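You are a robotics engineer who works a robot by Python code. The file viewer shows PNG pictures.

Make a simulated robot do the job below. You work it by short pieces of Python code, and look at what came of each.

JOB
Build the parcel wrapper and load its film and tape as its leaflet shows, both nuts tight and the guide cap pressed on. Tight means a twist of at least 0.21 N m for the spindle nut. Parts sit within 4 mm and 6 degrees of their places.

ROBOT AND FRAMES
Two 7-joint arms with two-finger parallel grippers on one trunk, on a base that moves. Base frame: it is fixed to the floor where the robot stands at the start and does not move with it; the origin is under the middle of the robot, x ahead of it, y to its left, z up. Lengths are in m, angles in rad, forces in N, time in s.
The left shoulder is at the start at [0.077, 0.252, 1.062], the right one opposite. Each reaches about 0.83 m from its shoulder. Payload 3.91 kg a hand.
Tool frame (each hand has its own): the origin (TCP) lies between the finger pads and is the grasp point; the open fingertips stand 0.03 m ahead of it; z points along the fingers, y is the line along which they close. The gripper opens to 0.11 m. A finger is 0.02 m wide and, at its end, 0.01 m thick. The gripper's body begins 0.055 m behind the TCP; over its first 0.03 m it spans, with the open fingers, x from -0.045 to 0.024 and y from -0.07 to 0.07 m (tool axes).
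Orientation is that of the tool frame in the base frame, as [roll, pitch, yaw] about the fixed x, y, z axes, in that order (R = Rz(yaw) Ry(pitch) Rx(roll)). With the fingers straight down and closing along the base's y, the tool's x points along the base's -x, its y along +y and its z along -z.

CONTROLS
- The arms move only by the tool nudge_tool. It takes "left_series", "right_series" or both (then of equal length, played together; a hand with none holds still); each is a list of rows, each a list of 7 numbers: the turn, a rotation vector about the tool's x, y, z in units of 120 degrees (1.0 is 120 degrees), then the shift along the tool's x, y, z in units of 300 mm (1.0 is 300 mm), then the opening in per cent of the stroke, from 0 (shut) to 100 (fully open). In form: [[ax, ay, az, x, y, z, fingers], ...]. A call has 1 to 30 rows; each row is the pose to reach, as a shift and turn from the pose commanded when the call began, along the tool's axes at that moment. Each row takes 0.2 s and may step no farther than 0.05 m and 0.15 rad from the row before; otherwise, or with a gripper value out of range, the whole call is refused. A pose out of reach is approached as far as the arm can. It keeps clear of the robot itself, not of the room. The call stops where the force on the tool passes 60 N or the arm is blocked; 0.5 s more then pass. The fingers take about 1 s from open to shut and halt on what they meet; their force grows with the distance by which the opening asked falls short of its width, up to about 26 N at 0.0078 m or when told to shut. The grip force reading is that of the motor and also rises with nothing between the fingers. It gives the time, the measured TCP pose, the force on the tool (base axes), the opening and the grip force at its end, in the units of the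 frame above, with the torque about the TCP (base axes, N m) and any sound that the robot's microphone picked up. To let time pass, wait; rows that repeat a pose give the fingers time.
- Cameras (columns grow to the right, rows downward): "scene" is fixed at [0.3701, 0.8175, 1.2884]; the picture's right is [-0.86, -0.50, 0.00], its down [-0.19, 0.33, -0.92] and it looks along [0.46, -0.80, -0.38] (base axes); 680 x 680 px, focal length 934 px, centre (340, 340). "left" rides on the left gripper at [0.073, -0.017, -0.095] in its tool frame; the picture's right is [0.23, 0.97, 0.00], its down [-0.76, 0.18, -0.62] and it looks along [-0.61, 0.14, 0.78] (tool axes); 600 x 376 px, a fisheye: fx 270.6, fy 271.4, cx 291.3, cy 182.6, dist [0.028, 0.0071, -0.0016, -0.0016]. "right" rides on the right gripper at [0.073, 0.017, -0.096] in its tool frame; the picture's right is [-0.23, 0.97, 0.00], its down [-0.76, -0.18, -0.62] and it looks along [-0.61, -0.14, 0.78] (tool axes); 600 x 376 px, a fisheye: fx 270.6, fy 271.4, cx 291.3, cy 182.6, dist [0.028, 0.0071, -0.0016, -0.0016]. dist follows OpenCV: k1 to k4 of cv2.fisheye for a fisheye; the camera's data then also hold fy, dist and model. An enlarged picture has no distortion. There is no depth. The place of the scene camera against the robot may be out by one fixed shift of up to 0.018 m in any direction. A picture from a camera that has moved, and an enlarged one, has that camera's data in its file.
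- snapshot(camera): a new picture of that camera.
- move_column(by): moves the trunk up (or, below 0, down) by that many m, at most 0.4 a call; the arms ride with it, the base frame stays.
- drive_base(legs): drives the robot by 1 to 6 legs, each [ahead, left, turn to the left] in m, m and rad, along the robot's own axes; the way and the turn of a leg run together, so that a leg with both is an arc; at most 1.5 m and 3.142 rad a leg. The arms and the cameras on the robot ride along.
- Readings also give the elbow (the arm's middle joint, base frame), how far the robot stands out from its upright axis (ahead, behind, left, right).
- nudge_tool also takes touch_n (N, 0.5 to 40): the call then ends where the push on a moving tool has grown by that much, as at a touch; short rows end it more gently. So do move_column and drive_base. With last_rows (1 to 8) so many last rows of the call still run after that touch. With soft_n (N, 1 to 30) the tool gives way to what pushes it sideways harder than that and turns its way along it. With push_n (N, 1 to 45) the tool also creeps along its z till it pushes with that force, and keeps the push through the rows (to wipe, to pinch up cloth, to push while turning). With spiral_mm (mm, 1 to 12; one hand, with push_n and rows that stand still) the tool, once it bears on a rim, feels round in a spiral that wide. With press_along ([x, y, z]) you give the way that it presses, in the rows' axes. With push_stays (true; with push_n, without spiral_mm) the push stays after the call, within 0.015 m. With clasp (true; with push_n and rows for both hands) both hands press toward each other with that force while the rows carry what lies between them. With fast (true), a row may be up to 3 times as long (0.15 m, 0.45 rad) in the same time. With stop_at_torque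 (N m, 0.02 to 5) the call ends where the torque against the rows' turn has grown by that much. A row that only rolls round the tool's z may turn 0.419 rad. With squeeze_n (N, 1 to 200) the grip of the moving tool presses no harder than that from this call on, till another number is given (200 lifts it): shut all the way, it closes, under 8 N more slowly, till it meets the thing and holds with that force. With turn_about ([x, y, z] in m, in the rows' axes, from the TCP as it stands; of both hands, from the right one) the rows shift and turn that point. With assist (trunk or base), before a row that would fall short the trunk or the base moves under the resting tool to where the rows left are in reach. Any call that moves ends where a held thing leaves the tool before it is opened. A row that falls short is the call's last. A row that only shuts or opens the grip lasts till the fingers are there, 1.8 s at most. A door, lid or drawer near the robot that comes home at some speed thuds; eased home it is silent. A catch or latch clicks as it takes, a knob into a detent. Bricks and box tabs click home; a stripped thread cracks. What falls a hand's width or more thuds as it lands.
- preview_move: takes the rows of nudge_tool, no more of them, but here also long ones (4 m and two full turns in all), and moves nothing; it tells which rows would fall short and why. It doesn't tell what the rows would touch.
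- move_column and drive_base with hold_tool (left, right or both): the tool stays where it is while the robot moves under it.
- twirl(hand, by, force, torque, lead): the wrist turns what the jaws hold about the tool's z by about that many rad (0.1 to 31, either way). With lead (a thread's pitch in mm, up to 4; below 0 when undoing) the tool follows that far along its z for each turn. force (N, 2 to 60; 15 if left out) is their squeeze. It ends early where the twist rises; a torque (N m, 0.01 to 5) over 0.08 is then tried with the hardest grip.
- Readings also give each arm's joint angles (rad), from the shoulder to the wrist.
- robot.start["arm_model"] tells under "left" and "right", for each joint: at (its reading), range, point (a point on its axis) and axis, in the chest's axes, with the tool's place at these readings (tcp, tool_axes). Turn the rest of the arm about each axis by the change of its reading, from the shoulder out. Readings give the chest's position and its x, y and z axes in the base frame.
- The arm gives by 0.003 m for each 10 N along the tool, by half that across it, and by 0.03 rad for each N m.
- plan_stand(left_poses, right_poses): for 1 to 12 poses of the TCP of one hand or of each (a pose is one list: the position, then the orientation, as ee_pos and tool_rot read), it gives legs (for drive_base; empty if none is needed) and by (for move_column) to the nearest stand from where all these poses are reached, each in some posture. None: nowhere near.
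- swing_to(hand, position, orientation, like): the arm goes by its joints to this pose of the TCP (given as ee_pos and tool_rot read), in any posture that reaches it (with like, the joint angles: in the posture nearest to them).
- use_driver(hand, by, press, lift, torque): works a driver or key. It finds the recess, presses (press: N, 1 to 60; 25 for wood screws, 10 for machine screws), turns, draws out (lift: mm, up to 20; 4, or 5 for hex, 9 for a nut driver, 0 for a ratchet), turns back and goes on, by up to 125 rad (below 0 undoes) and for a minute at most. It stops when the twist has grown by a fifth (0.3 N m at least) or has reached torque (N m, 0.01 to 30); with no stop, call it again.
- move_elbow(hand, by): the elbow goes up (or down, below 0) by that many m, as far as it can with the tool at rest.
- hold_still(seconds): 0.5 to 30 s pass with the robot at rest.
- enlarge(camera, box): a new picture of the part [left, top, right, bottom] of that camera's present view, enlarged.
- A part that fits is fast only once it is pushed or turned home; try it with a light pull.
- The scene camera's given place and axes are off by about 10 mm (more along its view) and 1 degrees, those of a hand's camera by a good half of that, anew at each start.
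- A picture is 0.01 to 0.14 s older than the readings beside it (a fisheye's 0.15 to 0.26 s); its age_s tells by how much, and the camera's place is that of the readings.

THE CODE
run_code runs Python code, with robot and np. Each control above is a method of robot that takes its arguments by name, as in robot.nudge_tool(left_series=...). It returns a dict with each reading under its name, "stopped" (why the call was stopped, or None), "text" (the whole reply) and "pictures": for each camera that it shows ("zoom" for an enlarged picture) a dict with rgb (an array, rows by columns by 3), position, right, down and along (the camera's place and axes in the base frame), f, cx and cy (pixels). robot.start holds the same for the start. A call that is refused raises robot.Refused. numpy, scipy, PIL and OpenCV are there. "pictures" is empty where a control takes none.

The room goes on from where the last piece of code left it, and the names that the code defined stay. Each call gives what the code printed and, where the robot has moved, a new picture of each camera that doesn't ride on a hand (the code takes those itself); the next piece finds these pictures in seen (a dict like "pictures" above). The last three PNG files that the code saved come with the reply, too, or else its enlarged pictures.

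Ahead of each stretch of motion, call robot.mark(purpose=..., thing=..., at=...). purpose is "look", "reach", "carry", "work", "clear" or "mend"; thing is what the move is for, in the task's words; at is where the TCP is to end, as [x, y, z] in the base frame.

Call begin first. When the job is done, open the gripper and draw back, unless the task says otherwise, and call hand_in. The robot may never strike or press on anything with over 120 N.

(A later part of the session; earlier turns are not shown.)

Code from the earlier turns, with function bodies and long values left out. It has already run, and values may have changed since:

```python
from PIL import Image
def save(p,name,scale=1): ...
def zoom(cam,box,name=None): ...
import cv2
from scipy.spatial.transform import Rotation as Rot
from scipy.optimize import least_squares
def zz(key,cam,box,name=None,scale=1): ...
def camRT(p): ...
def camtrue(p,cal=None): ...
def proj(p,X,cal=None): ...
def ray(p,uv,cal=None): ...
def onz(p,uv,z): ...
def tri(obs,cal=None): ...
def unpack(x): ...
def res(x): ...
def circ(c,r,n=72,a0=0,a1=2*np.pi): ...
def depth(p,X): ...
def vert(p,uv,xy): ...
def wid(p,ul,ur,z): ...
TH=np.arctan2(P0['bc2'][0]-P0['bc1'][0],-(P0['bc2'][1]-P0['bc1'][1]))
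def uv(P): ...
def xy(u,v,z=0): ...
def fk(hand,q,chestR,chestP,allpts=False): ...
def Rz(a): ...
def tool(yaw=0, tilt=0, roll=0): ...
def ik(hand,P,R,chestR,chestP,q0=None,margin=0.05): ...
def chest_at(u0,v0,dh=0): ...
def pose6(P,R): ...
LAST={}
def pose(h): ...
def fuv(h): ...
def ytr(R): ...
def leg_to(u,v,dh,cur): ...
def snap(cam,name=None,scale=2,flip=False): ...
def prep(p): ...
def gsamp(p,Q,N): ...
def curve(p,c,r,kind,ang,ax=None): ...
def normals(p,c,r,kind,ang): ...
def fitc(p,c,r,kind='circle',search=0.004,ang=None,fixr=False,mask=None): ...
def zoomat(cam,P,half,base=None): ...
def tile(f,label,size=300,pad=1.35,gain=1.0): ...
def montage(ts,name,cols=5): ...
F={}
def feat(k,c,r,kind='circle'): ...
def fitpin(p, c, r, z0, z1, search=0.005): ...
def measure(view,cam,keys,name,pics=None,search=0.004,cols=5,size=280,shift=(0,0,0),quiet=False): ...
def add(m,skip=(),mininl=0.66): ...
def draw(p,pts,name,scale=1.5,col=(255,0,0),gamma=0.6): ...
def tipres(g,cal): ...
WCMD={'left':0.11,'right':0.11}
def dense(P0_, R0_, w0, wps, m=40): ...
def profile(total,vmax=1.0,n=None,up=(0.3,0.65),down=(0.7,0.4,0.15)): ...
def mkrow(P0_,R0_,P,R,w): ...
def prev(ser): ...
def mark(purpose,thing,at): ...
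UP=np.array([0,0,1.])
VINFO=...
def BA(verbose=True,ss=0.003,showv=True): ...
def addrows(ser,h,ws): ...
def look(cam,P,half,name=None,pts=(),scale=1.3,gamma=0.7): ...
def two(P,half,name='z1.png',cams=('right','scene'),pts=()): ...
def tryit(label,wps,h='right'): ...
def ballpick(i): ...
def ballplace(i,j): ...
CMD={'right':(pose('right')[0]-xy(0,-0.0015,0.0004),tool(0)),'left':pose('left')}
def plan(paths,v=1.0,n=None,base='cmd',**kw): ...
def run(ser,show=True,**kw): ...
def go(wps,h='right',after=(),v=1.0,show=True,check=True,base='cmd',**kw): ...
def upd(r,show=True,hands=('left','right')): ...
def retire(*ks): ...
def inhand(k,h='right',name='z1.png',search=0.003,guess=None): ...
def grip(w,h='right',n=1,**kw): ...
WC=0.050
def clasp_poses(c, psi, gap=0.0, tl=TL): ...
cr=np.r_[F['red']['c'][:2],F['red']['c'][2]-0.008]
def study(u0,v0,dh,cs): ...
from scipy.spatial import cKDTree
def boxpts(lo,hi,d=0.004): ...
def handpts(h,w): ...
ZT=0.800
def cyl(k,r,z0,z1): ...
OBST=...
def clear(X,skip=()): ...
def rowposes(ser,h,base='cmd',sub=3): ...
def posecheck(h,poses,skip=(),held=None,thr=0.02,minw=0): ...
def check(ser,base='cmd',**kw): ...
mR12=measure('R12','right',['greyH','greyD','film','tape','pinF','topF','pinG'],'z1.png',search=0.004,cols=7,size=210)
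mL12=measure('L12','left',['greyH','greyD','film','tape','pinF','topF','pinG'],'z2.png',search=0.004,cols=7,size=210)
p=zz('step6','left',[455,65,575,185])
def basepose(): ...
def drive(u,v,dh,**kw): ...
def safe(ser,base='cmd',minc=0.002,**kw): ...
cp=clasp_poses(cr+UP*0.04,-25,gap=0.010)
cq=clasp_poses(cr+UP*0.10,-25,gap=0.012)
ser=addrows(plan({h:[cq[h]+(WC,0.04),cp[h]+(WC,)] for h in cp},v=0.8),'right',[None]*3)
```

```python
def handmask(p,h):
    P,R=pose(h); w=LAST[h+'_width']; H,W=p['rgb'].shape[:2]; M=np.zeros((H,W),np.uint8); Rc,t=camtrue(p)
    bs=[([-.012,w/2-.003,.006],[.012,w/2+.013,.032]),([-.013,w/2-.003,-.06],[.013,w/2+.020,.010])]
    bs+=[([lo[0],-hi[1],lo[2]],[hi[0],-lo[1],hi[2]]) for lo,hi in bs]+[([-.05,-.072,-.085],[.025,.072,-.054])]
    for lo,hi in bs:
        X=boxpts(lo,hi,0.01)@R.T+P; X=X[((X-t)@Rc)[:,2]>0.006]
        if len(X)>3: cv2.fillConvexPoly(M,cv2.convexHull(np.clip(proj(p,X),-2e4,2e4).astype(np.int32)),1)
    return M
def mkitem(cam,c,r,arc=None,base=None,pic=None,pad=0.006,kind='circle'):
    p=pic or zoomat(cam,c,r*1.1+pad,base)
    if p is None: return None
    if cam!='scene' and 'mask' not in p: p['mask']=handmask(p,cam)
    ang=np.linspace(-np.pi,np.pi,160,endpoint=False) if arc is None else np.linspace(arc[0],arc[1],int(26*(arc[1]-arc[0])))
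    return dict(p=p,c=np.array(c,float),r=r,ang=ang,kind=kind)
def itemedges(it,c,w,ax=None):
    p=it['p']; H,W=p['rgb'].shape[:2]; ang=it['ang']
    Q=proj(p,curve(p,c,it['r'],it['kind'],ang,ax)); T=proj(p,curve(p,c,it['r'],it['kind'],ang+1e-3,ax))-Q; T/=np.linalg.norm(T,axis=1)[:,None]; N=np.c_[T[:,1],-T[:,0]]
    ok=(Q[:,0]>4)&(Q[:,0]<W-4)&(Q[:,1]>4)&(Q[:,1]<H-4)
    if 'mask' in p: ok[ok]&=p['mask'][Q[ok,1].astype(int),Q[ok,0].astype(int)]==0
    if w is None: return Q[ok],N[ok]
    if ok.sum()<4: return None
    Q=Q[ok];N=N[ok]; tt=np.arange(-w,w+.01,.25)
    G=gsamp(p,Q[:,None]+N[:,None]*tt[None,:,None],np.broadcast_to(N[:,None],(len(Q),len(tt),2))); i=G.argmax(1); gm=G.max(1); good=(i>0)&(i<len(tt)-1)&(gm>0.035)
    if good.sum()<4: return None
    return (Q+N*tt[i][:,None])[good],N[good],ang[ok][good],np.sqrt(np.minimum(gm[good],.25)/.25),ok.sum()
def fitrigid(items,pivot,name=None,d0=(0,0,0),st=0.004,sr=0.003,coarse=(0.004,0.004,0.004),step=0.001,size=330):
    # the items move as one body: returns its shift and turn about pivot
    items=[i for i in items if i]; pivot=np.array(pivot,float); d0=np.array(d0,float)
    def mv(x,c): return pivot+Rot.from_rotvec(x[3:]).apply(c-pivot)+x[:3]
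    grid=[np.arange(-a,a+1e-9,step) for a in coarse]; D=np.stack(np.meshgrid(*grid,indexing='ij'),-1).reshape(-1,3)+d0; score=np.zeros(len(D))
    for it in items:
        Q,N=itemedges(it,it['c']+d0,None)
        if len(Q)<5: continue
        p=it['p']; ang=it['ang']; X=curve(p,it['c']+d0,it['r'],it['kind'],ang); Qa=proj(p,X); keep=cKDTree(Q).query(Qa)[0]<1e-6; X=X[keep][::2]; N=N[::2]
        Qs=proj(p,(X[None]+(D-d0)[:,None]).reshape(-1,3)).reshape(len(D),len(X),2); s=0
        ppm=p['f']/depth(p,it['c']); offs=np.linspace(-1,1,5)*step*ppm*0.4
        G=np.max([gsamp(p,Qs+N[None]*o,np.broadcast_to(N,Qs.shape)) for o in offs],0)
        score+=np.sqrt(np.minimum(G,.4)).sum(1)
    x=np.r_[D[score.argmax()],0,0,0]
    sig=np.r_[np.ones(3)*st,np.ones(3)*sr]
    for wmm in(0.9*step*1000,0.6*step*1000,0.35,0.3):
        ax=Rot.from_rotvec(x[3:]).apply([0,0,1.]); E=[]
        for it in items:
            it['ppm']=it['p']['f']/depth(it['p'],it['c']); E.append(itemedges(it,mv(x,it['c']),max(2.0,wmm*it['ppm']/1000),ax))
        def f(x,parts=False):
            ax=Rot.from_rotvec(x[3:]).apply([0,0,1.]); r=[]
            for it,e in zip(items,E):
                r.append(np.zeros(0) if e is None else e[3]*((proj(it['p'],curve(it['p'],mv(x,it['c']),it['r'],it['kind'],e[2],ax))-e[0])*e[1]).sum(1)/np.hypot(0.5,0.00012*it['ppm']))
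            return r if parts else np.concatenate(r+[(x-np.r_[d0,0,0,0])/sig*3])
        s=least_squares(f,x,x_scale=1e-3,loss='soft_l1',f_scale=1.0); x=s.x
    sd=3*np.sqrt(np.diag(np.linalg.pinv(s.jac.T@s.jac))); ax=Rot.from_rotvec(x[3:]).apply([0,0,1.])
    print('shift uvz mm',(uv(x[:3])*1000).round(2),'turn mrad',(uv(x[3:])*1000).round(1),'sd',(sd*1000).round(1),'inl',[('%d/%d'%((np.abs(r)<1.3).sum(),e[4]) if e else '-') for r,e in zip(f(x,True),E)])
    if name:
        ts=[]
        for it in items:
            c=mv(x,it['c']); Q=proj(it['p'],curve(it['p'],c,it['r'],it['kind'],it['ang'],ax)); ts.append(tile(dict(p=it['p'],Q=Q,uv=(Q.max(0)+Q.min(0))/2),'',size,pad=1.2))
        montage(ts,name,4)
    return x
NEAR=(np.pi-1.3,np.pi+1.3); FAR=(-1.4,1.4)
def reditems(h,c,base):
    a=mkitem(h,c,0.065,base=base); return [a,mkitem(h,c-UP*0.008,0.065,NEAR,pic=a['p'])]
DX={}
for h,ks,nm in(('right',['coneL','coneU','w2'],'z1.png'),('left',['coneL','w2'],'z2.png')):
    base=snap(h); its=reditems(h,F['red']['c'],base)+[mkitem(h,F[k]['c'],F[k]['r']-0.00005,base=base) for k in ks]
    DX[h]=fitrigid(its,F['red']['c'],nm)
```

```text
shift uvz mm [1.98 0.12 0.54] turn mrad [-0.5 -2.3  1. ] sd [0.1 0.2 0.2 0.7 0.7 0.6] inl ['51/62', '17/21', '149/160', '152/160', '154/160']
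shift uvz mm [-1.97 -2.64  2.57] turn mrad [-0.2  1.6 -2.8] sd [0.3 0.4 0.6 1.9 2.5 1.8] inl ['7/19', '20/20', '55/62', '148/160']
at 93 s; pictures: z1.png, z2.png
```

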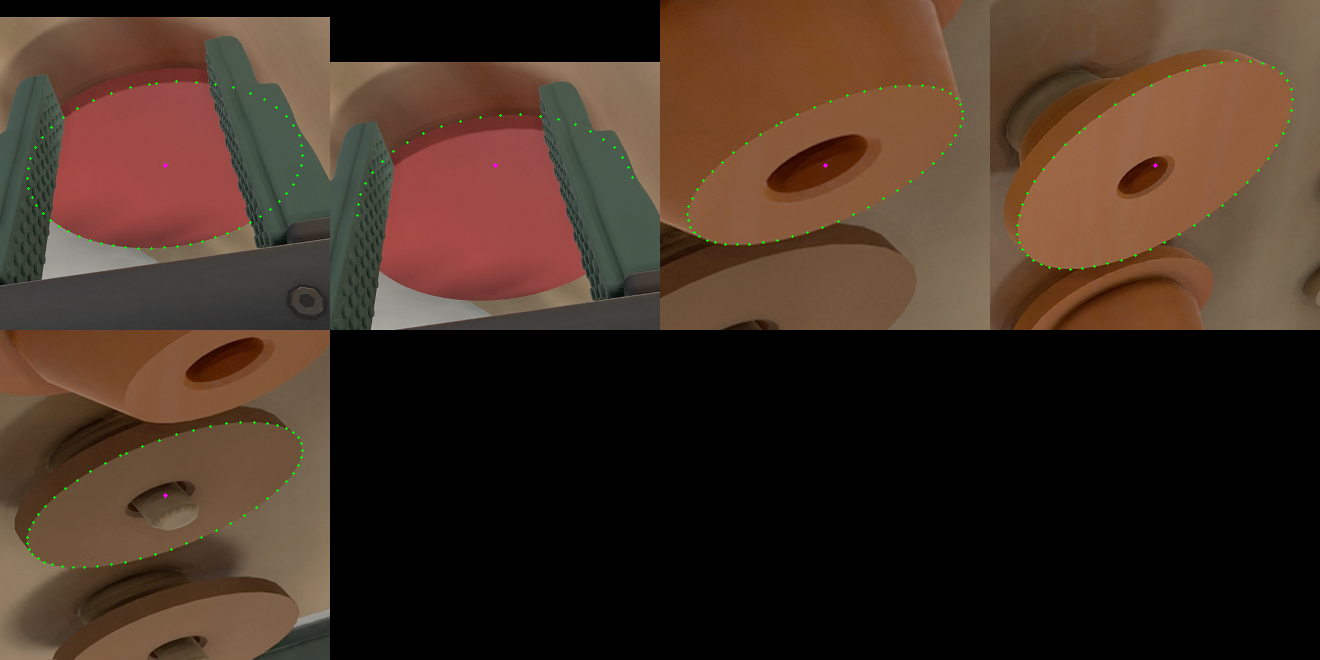

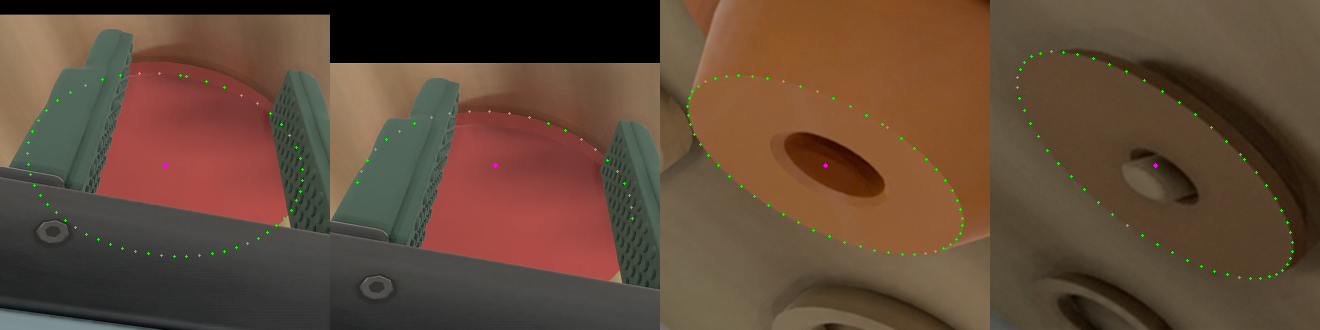

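```python
cp={h:clasp_poses(cr+DX[h][:3],-25,gap=0.0035)[h] for h in DX}
ser=plan({h:[cp[h]+(WC,)] for h in cp},v=0.5,base='meas')
r=run(safe(ser,base='meas',skip=['red']),touch_n=4)
for h in cp: print(h,(uv(pose(h)[0]-cp[h][0])*1000).round(1))
ims=[draw(zoomat(h,pose(h)[0]+pose(h)[1]@np.array([-0.012,0,0.012]),0.045),[],None,1.15,gamma=0.7) for h in('left','right')]
Image.fromarray(np.hstack(ims)).save('z1.png')
```

```text
right near: [('floor', 'finger', 13, '15/15')]
left near: [('floor', 'finger', 15, '15/15')]
t 95.0 stopped: None
  right uvz [-0.5084  0.8061  0.8483] ytr [64.88  7.85  0.15] F [-0.  -0.4  0.8] M [0.01, 0.04, -0.02] w 0.0502 grip 0.1 q [ 2.01  0.27 -1.42  1.04  1.5  -1.52 -0.81] elb [-0.6   0.49  1.03]
  left uvz [-0.3799  0.867   0.8525] ytr [-114.7     8.19   -0.03] F [ 0.6  0.2 -0.1] M [0.01, 0.03, -0.09] w 0.0496 grip 1.0 q [ 2.05  0.15 -1.48  0.94  1.56 -1.49 -0.78] elb [-0.08  0.75  1.04]
  >> stops so far: 1, the hardest at 60 N
   err mm [ 0.8 -1.2 -1.2]
   err mm [-2.1  0.2  2.2]
right [ 1.   0.8 -1.4]
left [-2.5  1.   0.7]
at 95 s; pictures: scene, z1.png
```

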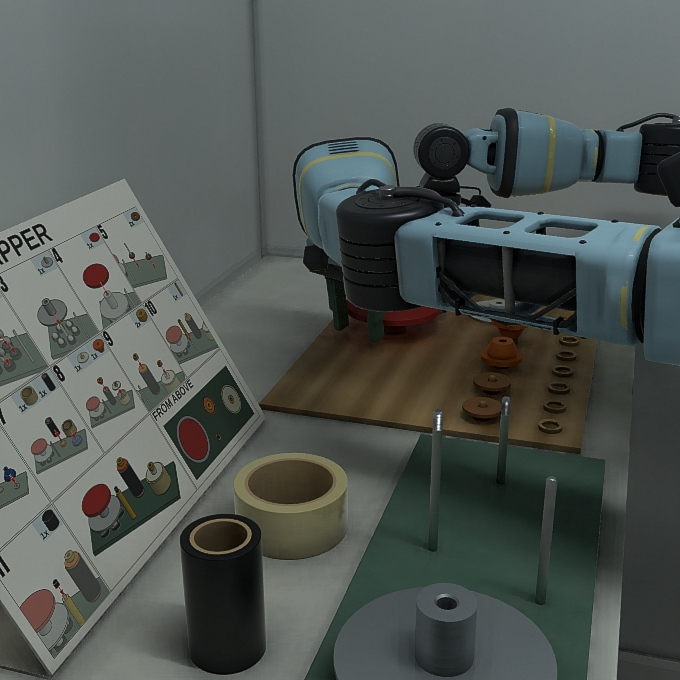

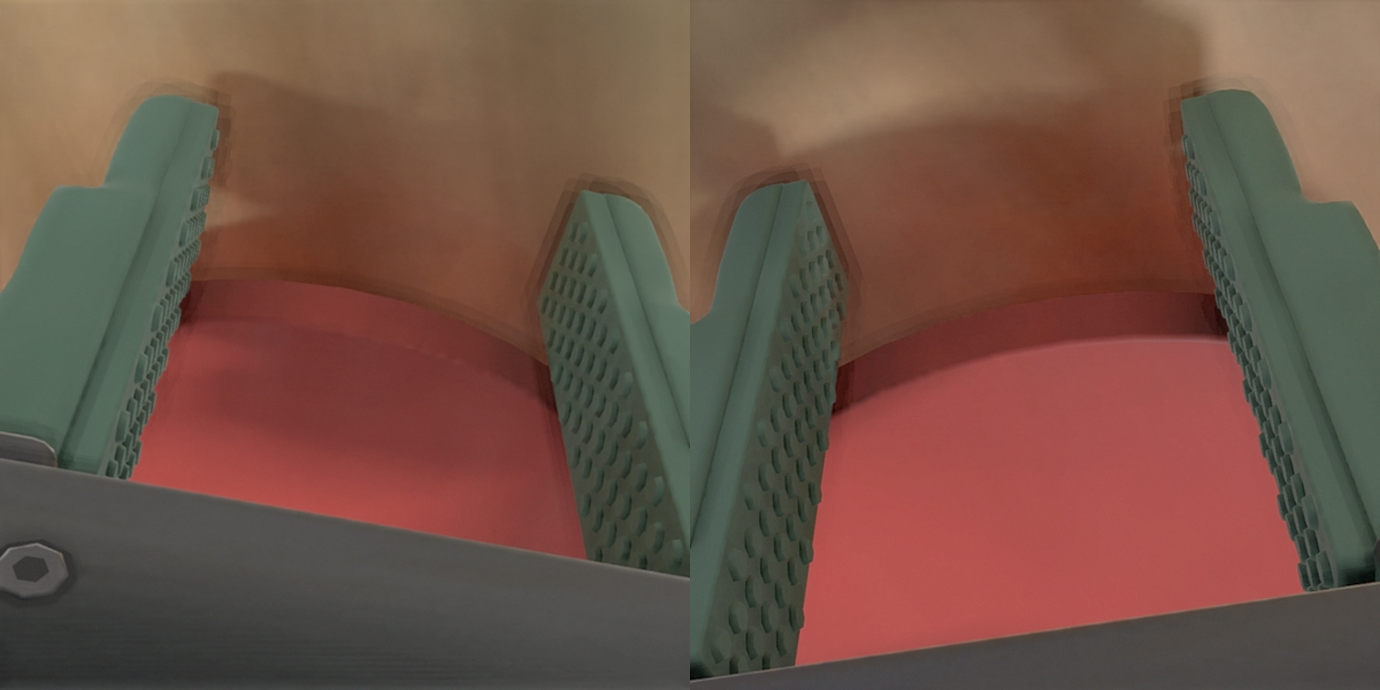

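```python
def mid():
    P,R=pose('right'); Pl=pose('left')[0]; m=(P+Pl)/2-UP*0.010; return [float(x) for x in R.T@(m-P)]
def rep():
    ax=pose('left')[0]-pose('right')[0]; d=np.linalg.norm(ax); ax/=d; print('hands apart %.4f'%d,'middle',uv((pose('left')[0]+pose('right')[0])/2),'dz %.4f'%(ax[2]*d))
    for h in('left','right'):
        f=np.array(LAST[h+'_ft_force']); print('  ',h,'along %.1f'%(f@ax),'across %.1f'%(f@np.cross(ax,UP)),'up %.1f'%f[2])
w=WC/0.0011
mark('reach','red platter',pose('right')[0])
still=[[0,0,0,0,0,0,w]]*7
r=run({'left_series':still,'right_series':still},push_n=10,clasp=True,turn_about=mid()); rep()
```

```text
t 96.5 stopped: None
  left uvz [-0.3781  0.8668  0.8522] ytr [-114.98    7.51    0.09] F [11.   4.6  1.7] M [0.15, 0.01, -0.28] w 0.05 grip 0.7 q [ 2.05  0.14 -1.48  0.93  1.55 -1.49 -0.79] elb [-0.08  0.75  1.04]
  right uvz [-0.5087  0.8065  0.8495] ytr [64.99  7.51  0.03] F [-7.4 -3.4  1.2] M [-0.07, 0.03, 0.19] w 0.0502 grip 1.0 q [ 2.01  0.26 -1.42  1.04  1.5  -1.52 -0.81] elb [-0.6   0.49  1.03]
  >> stops so far: 1, the hardest at 60 N
   cmd reset; was off [-0.4  0.1  1.9]
   cmd reset; was off [ 0.5 -0.7  0. ]
hands apart 0.1439 middle [-0.4434  0.8367  0.8508] dz 0.0027
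   left along 11.9 across -0.4 up 1.7
   right along -8.2 across 0.0 up 1.2
at 97 s; pictures: scene
```

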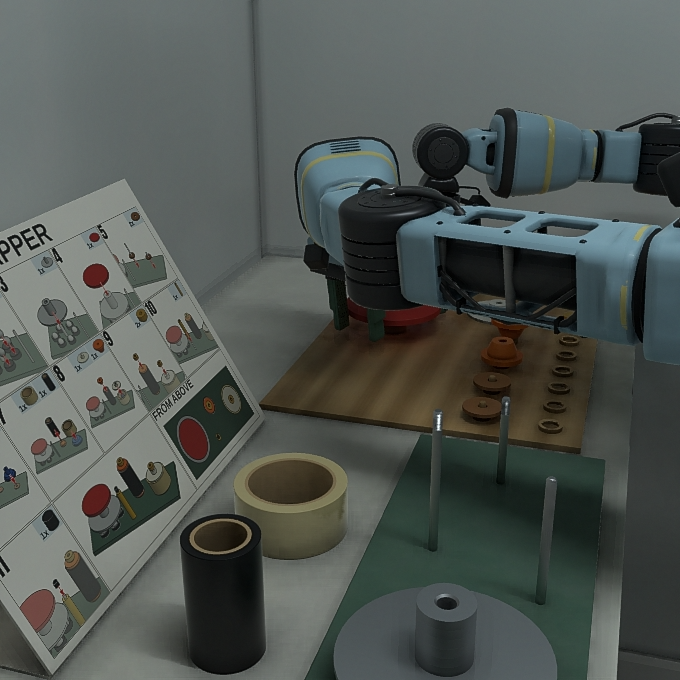

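```python
def redin(h,c,name):
    P,R=pose(h); base=snap(h); n=(P-c); n[2]=0; n/=np.linalg.norm(n)
    p=zoomat(h,c+n*0.055,0.04,base)
    its=[mkitem(h,c,0.065,pic=p),mkitem(h,c-UP*0.008,0.065,NEAR,pic=p)]
    return its,p
for h,nm in(('right','z1.png'),('left','z2.png')):
    c=F['red']['c']+DX[h][:3]; its,p=redin(h,c,nm)
    x=fitrigid(its,c,None,sr=0.0005,coarse=(0.004,0.004,0.0),step=0.0007,st=np.array([0.004,0.004,0.0005])); P,R=pose(h); cc=c+x[:3]-UP*0.008
    print(h,'centre in tool',(R.T@(cc-P)*1000).round(1),'near finger is y sign',-np.sign(R[:,1]@(Rz(TH+np.radians(-25))@[1,0,0])))
    w=LAST[h+'_width']; pts=[P+R@np.array([x_,s*w/2,z]) for s in(-1,1) for x_ in(-.0095,.0095) for z in(0.03,0.02,0.01,0)]+list(circ(cc,0.065,120))
    draw(p,pts,nm,1.5)
```

```text
shift uvz mm [ 0.55 -0.36  0.04] turn mrad [ 0. -0. -0.] sd [0.5 0.5 0.5 0.5 0.5 0.5] inl ['15/18', '18/18']
right centre in tool [-71.9   1.4  22.8] near finger is y sign 1.0
shift uvz mm [ 1.23  0.47 -0.02] turn mrad [ 0. -0.  0.] sd [0.6 0.5 0.5 0.5 0.5 0.5] inl ['8/17', '17/17']
left centre in tool [-70.9  -1.2  23.5] near finger is y sign -1.0
at 97 s; pictures: z1.png, z2.png
```

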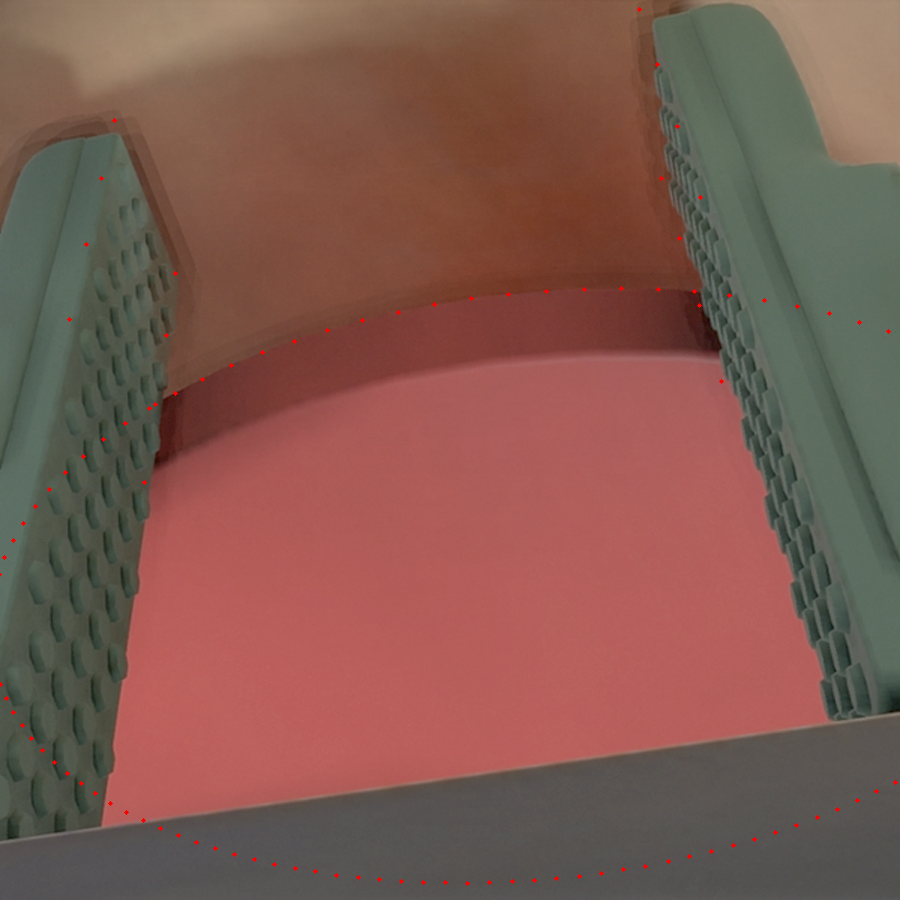

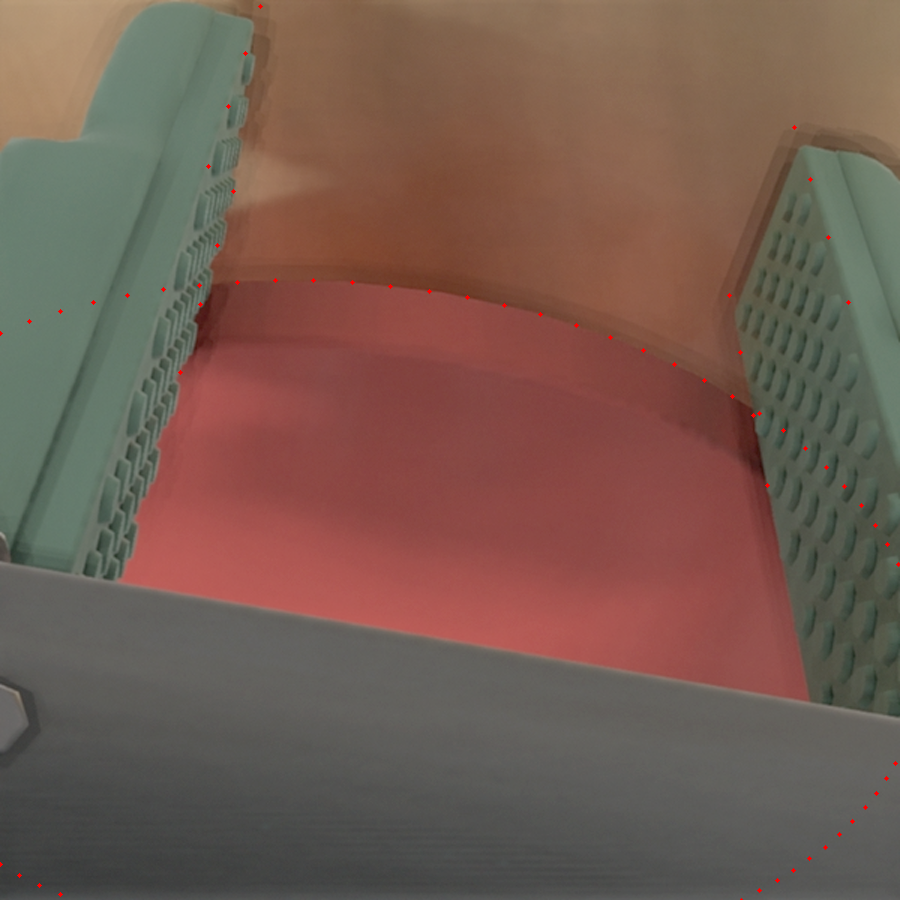

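```python
def relrows(h,dP=(0,0,0),dW=(0,0,0),fr=(0.5,1,1,1),w=None):
    P,R=pose(h); w=WCMD[h] if w is None else w
    return [[float(x) for x in np.r_[R.T@np.array(dW)*a/np.radians(120),R.T@np.array(dP)*a/0.3,w/0.0011]] for a in fr]
lB=Rz(TH+np.radians(-25))@np.array([0,1.,0]); fB=Rz(TH+np.radians(-25))@np.array([1.,0,0])
r=run({'left_series':relrows('left',lB*0.0000,UP*-0.027),'right_series':relrows('right',lB*0.0006,UP*0.026)}); rep()
```

```text
t 97.4 stopped: None
  left uvz [-0.3789  0.8667  0.8509] ytr [-116.07    7.73   -0.21] F [10.2  4.7  2.6] M [0.14, -0.01, 0.11] w 0.05 grip 0.5 q [ 2.05  0.15 -1.48  0.94  1.55 -1.49 -0.8 ] elb [-0.08  0.75  1.04]
  right uvz [-0.5078  0.8073  0.8494] ytr [66.2   7.22  0.09] F [-8.5 -3.8  0.7] M [-0.09, 0.02, -0.12] w 0.0502 grip 0.4 q [ 2.01  0.26 -1.42  1.02  1.5  -1.53 -0.83] elb [-0.6   0.49  1.03]
  >> stops so far: 1, the hardest at 60 N
   err mm [-0.8 -0.2 -1.3]
   err mm [ 0.3  0.5 -0.1]
hands apart 0.1420 middle [-0.4434  0.837   0.8501] dz 0.0015
   left along 11.3 across 0.0 up 2.6
   right along -9.3 across 0.1 up 0.7
at 97 s; pictures: scene
```

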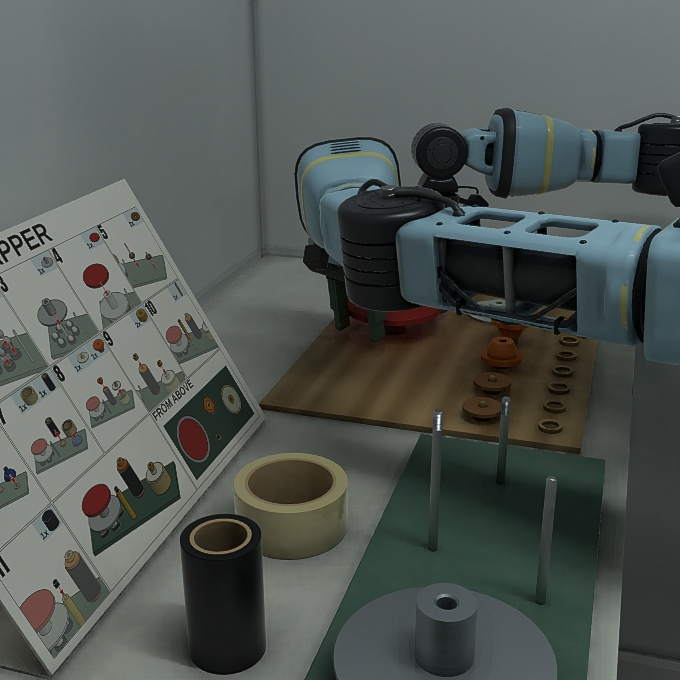

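```python
def both(path,n=None,**kw):
    # path: list of shifts (base axes) from where the hands stand
    ser={}
    for h in('left','right'):
        P,R=pose(h); ser[h+'_series']=[[0.,0.,0.]+[float(x) for x in R.T@np.array(d)/0.3]+[WCMD[h]/0.0011] for d in path]
    return ser
fr=list(profile(1,n=9))+[1,1]
mark('carry','red platter',xy(0.14,0.637,0.90))
r=run(both([UP*0.045*a for a in fr]),push_n=12,clasp=True,turn_about=mid()); rep()
p=zoomat('scene',F['red']['c']+UP*0.02,0.09); draw(p,[],'z1.png',1.3)
for h,nm in(('right','z2.png'),('left','z3.png')):
    c=F['red']['c']+DX[h][:3]+UP*0.045; its,p=redin(h,c,nm)
    x=fitrigid(its,c,None,sr=0.01,coarse=(0.003,0.003,0.0),step=0.0007,st=np.array([0.002,0.002,0.002])); P,R=pose(h); cc=c+x[:3]-UP*0.008
    print(h,'centre in tool',(R.T@(cc-P)*1000).round(1)); draw(p,list(circ(cc,0.065,120)),nm,1)
```

```text
t 99.8 stopped: None
  left uvz [-0.3808  0.8666  0.8955] ytr [-116.19    7.28    0.26] F [11.6  4.5 -0.2] M [0.16, -0.04, 0.0] w 0.0503 grip 0.8 q [ 2.11  0.13 -1.44  0.92  1.57 -1.57 -0.81] elb [-0.08  0.75  1.06]
  right uvz [-0.5089  0.8074  0.8925] ytr [65.68  7.39  0.15] F [-10.6  -4.2  -0.4] M [-0.14, -0.01, -0.22] w 0.0507 grip 0.7 q [ 2.07  0.26 -1.38  1.03  1.52 -1.6  -0.82] elb [-0.6   0.5   1.05]
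  >> stops so far: 1, the hardest at 60 N
   cmd reset; was off [-2.5 -0.3 -1.7]
   cmd reset; was off [-0.5  0.7 -2. ]
hands apart 0.1411 middle [-0.4449  0.837   0.894 ] dz 0.0030
   left along 12.4 across -0.7 up -0.2
   right along -11.4 across 0.6 up -0.4
shift uvz mm [-2.66  0.73 -0.45] turn mrad [ 1.1  1.  -0. ] sd [ 1.   1.6  1.8  9.4 10.9 10. ] inl ['16/17', '17/17']
right centre in tool [-69.5  -0.9  20.9]
shift uvz mm [-0.11  0.99 -0.31] turn mrad [ 1.  -0.5  0. ] sd [ 0.7  1.3  1.7  9.9 10.4 10. ] inl ['4/17', '17/17']
left centre in tool [-69.7   0.5  21.6]
at 100 s; pictures: scene, z1.png, z2.png, z3.png
```

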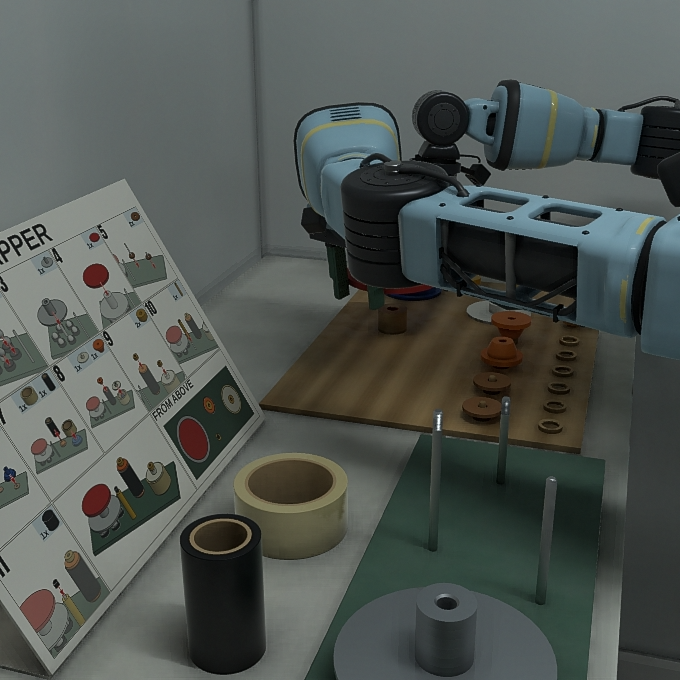

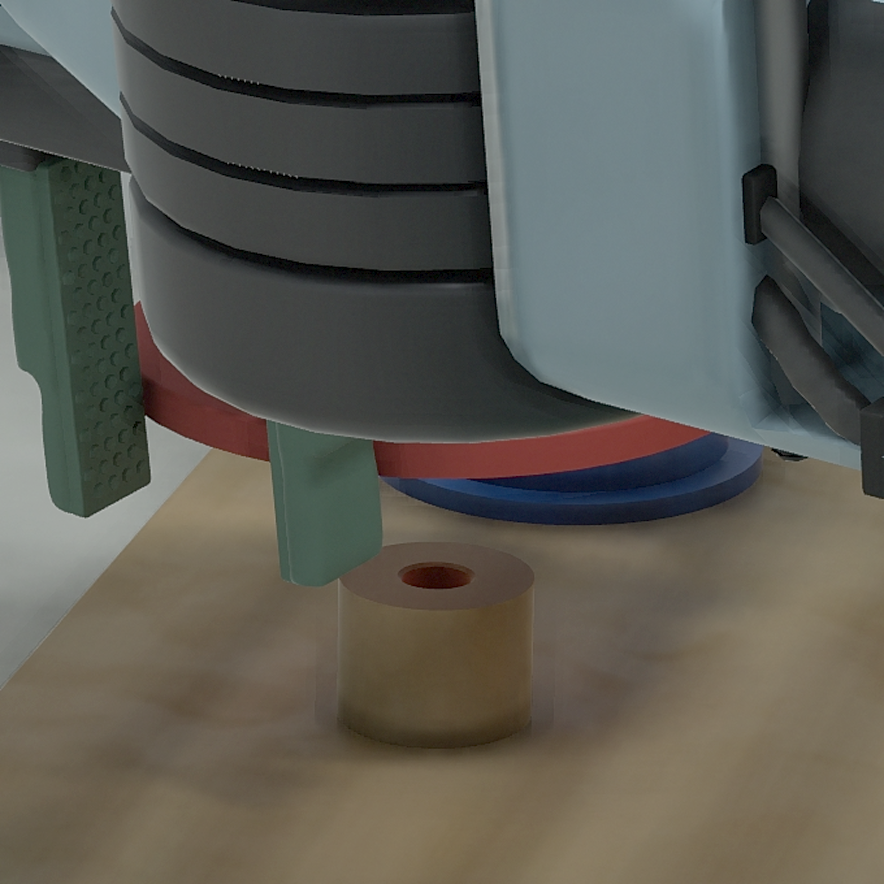

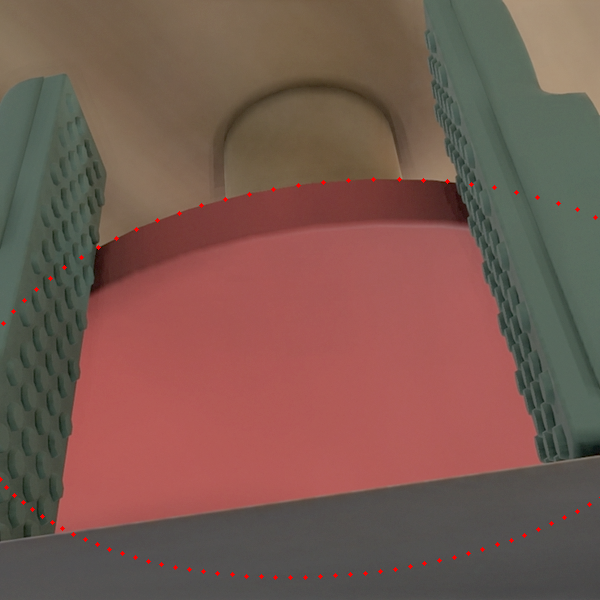

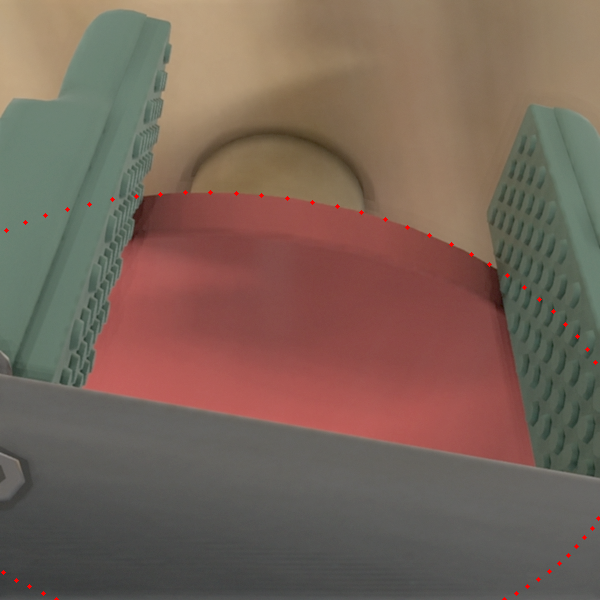

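```python
fr=list(profile(1,n=9))+[1,1]
path=[UP*0.112*a-fB*0.055*a*a for a in fr]
ser=both(path); P,R=pose('right')
for row,a in zip(ser['right_series'],fr):
    row[:3]=[float(x) for x in R.T@(UP*-0.005*a)/np.radians(120)]; row[3:6]=[float(x) for x in np.array(row[3:6])+R.T@(fB*0.00035*a)/0.3]
prev(ser)
r=run(ser,push_n=12,clasp=True,turn_about=mid()); rep()
L15=snap('left','z1.png',1.5); R15=snap('right','z2.png',1.5)
```

```text
preview: 11 rows; every row is in reach
t 102.2 stopped: None
  left uvz [-0.3563  0.8174  1.0079] ytr [-116.01    7.39    0.38] F [10.5  3.9 -0.6] M [0.17, -0.05, 0.1] w 0.0503 grip 1.0 q [ 2.24  0.23 -1.32  1.19  1.65 -1.76 -0.59] elb [-0.05  0.75  1.11]
  right uvz [-0.4842  0.7589  1.0064] ytr [65.85  7.45  0.09] F [-11.1  -4.2  -0.4] M [-0.14, 0.01, -0.12] w 0.0507 grip 1.3 q [ 2.2   0.34 -1.26  1.28  1.61 -1.8  -0.62] elb [-0.62  0.48  1.1 ]
  >> stops so far: 1, the hardest at 60 N
   cmd reset; was off [1.3 0.6 0.4]
   cmd reset; was off [1.6 1.1 1.9]
hands apart 0.1407 middle [-0.4202  0.7882  1.0071] dz 0.0015
   left along 11.2 across -0.8 up -0.6
   right along -11.9 across 0.8 up -0.4
at 102 s; pictures: scene, z1.png, z2.png
```

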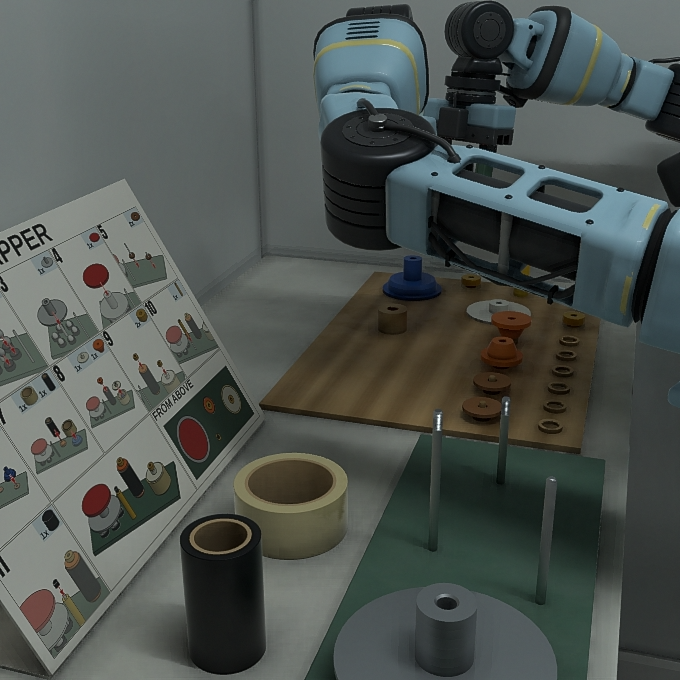

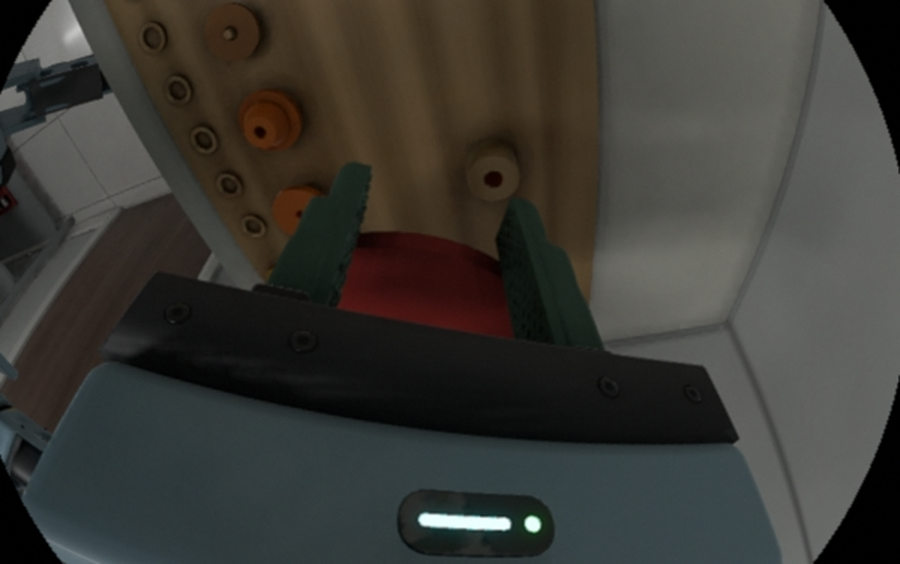

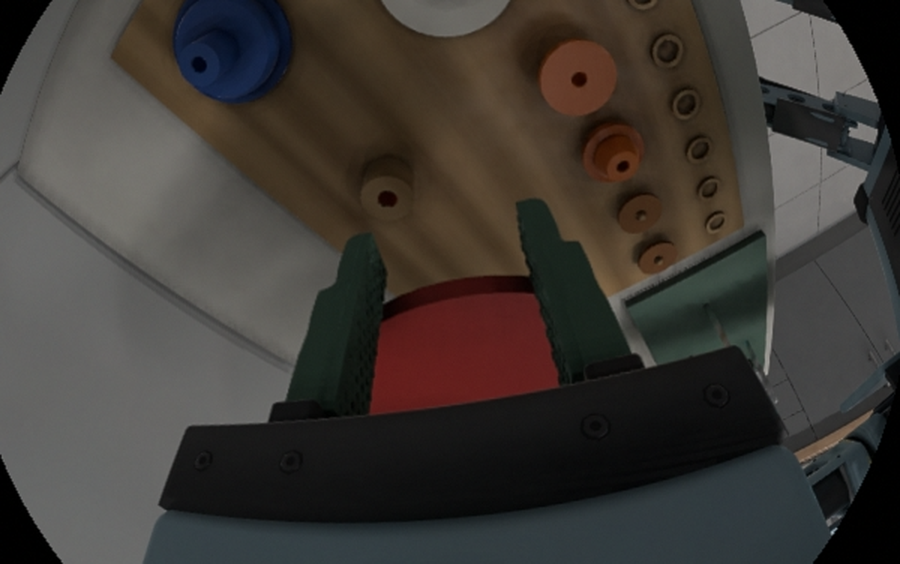

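```python
c=np.r_[F['red']['c'][:2],0.8356]
ims=[cv2.resize(draw(zoomat(h,c,0.024),[],None,1,gamma=0.55),(520,520)) for h in('left','right','scene')]
Image.fromarray(np.hstack(ims)).save('z1.png')
```

```text
at 102 s; pictures: z1.png
```

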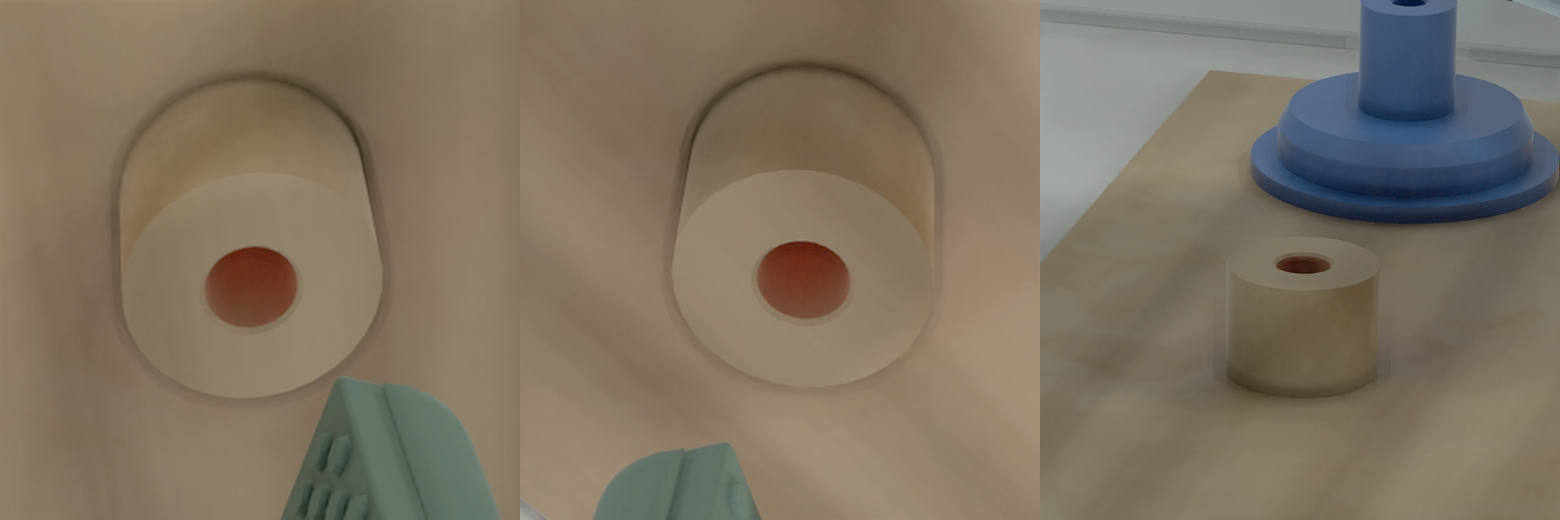

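```python
r=drive(0.01,0.25,0); rep()
L16=snap('left','z1.png',1.5); R16=snap('right','z2.png',1.5)
```

```text
from [-0.148   0.2607] -25.1 leg [-0.045  0.153  0.438]
t 108.4 stopped: None
  left uvz [0.0598 0.8425 1.0088] ytr [-90.86   7.45   0.26] F [13.5 -1.  -0.7] M [0.18, 0.07, 0.06] w 0.0503 grip 1.5 q [ 2.24  0.23 -1.32  1.19  1.65 -1.76 -0.59] elb [0.31 0.65 1.11]
  right uvz [-0.0818  0.8427  1.006 ] ytr [91.06  7.51 -0.03] F [-11.9   1.4  -0.3] M [-0.14, -0.05, -0.16] w 0.0507 grip 0.9 q [ 2.2   0.34 -1.26  1.28  1.61 -1.8  -0.62] elb [-0.32  0.65  1.09]
  >> stops so far: 1, the hardest at 60 N
at [0.0113 0.2493] 0.1 [0.65, 0.311, 0.375, 0.413]
hands apart 0.1416 middle [-0.011   0.8426  1.0074] dz 0.0028
   left along 13.5 across -0.9 up -0.7
   right along -11.9 across 1.4 up -0.3
at 108 s; pictures: scene, z1.png, z2.png
```

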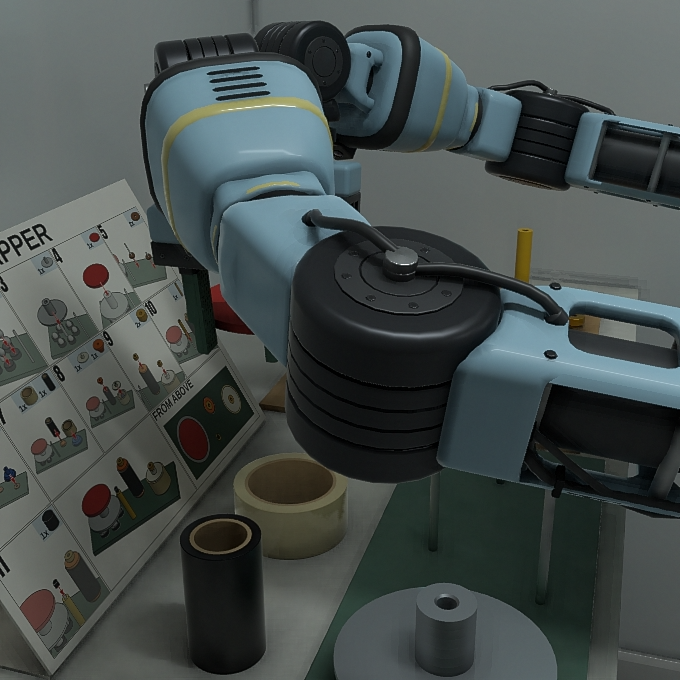

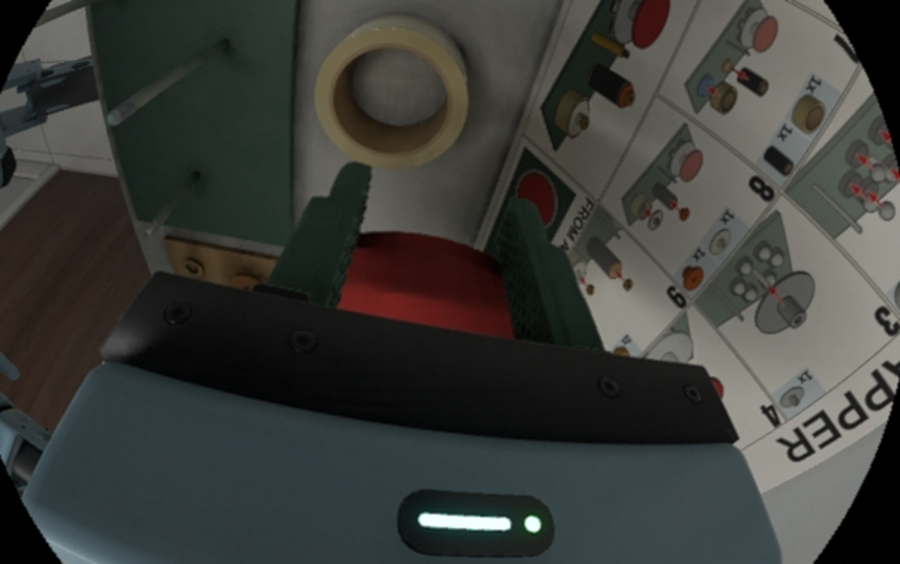

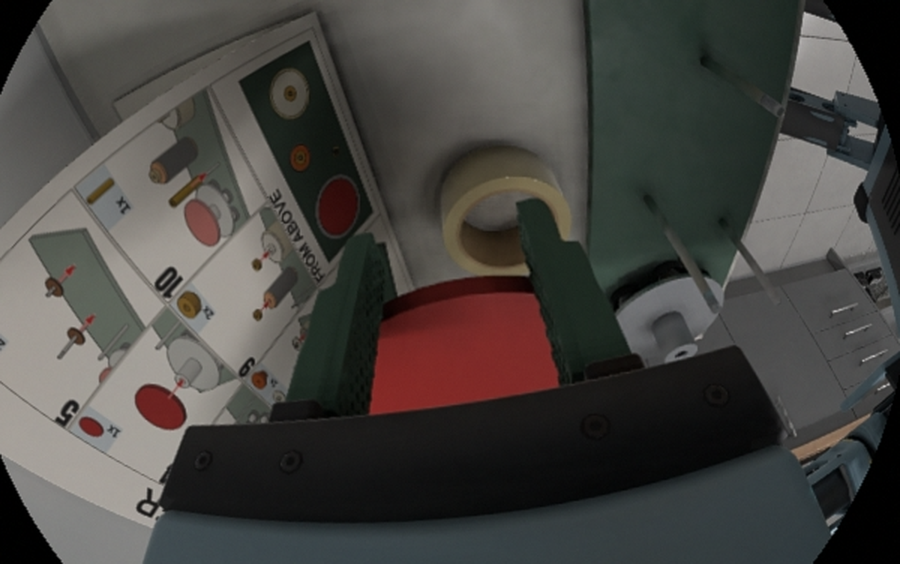

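```python
m0=(pose('left')[0]+pose('right')[0])/2; d=xy(0.135,0.705,1.0)-m0
fr=list(profile(1,n=11))+[1]
ser=both([d*a for a in fr]); CMD['left']=pose('left');CMD['right']=pose('right'); safe(ser,skip=['red'])
r=run(ser,push_n=12,clasp=True,turn_about=mid()); rep()
L16=snap('left','z1.png',1.5); R16=snap('right','z2.png',1.5)
```

```text
left near: []
right near: []
t 111.0 stopped: None
  left uvz [0.2065 0.7037 0.9983] ytr [-91.55   7.45   0.38] F [ 7.9 -2.2 -0.6] M [0.22, 0.07, -0.24] w 0.0504 grip 1.1 q [ 2.13  0.82 -1.17  1.99  1.79 -1.81 -0.39] elb [0.49 0.57 1.07]
  right uvz [0.0627 0.7043 0.9982] ytr [91.29  7.28 -0.09] F [-7.9  2.4 -0.4] M [-0.18, -0.07, -0.04] w 0.0508 grip 0.3 q [ 2.17  0.11 -1.24  1.62  1.64 -1.77 -0.07] elb [-0.25  0.66  1.09]
  >> stops so far: 1, the hardest at 60 N
   cmd reset; was off [ 0.8 -1.2 -3.1]
   cmd reset; was off [-1.5 -0.8 -0.4]
hands apart 0.1438 middle [0.1346 0.704  0.9982] dz 0.0001
   left along 7.9 across -2.2 up -0.6
   right along -7.9 across 2.4 up -0.4
at 111 s; pictures: scene, z1.png, z2.png
```

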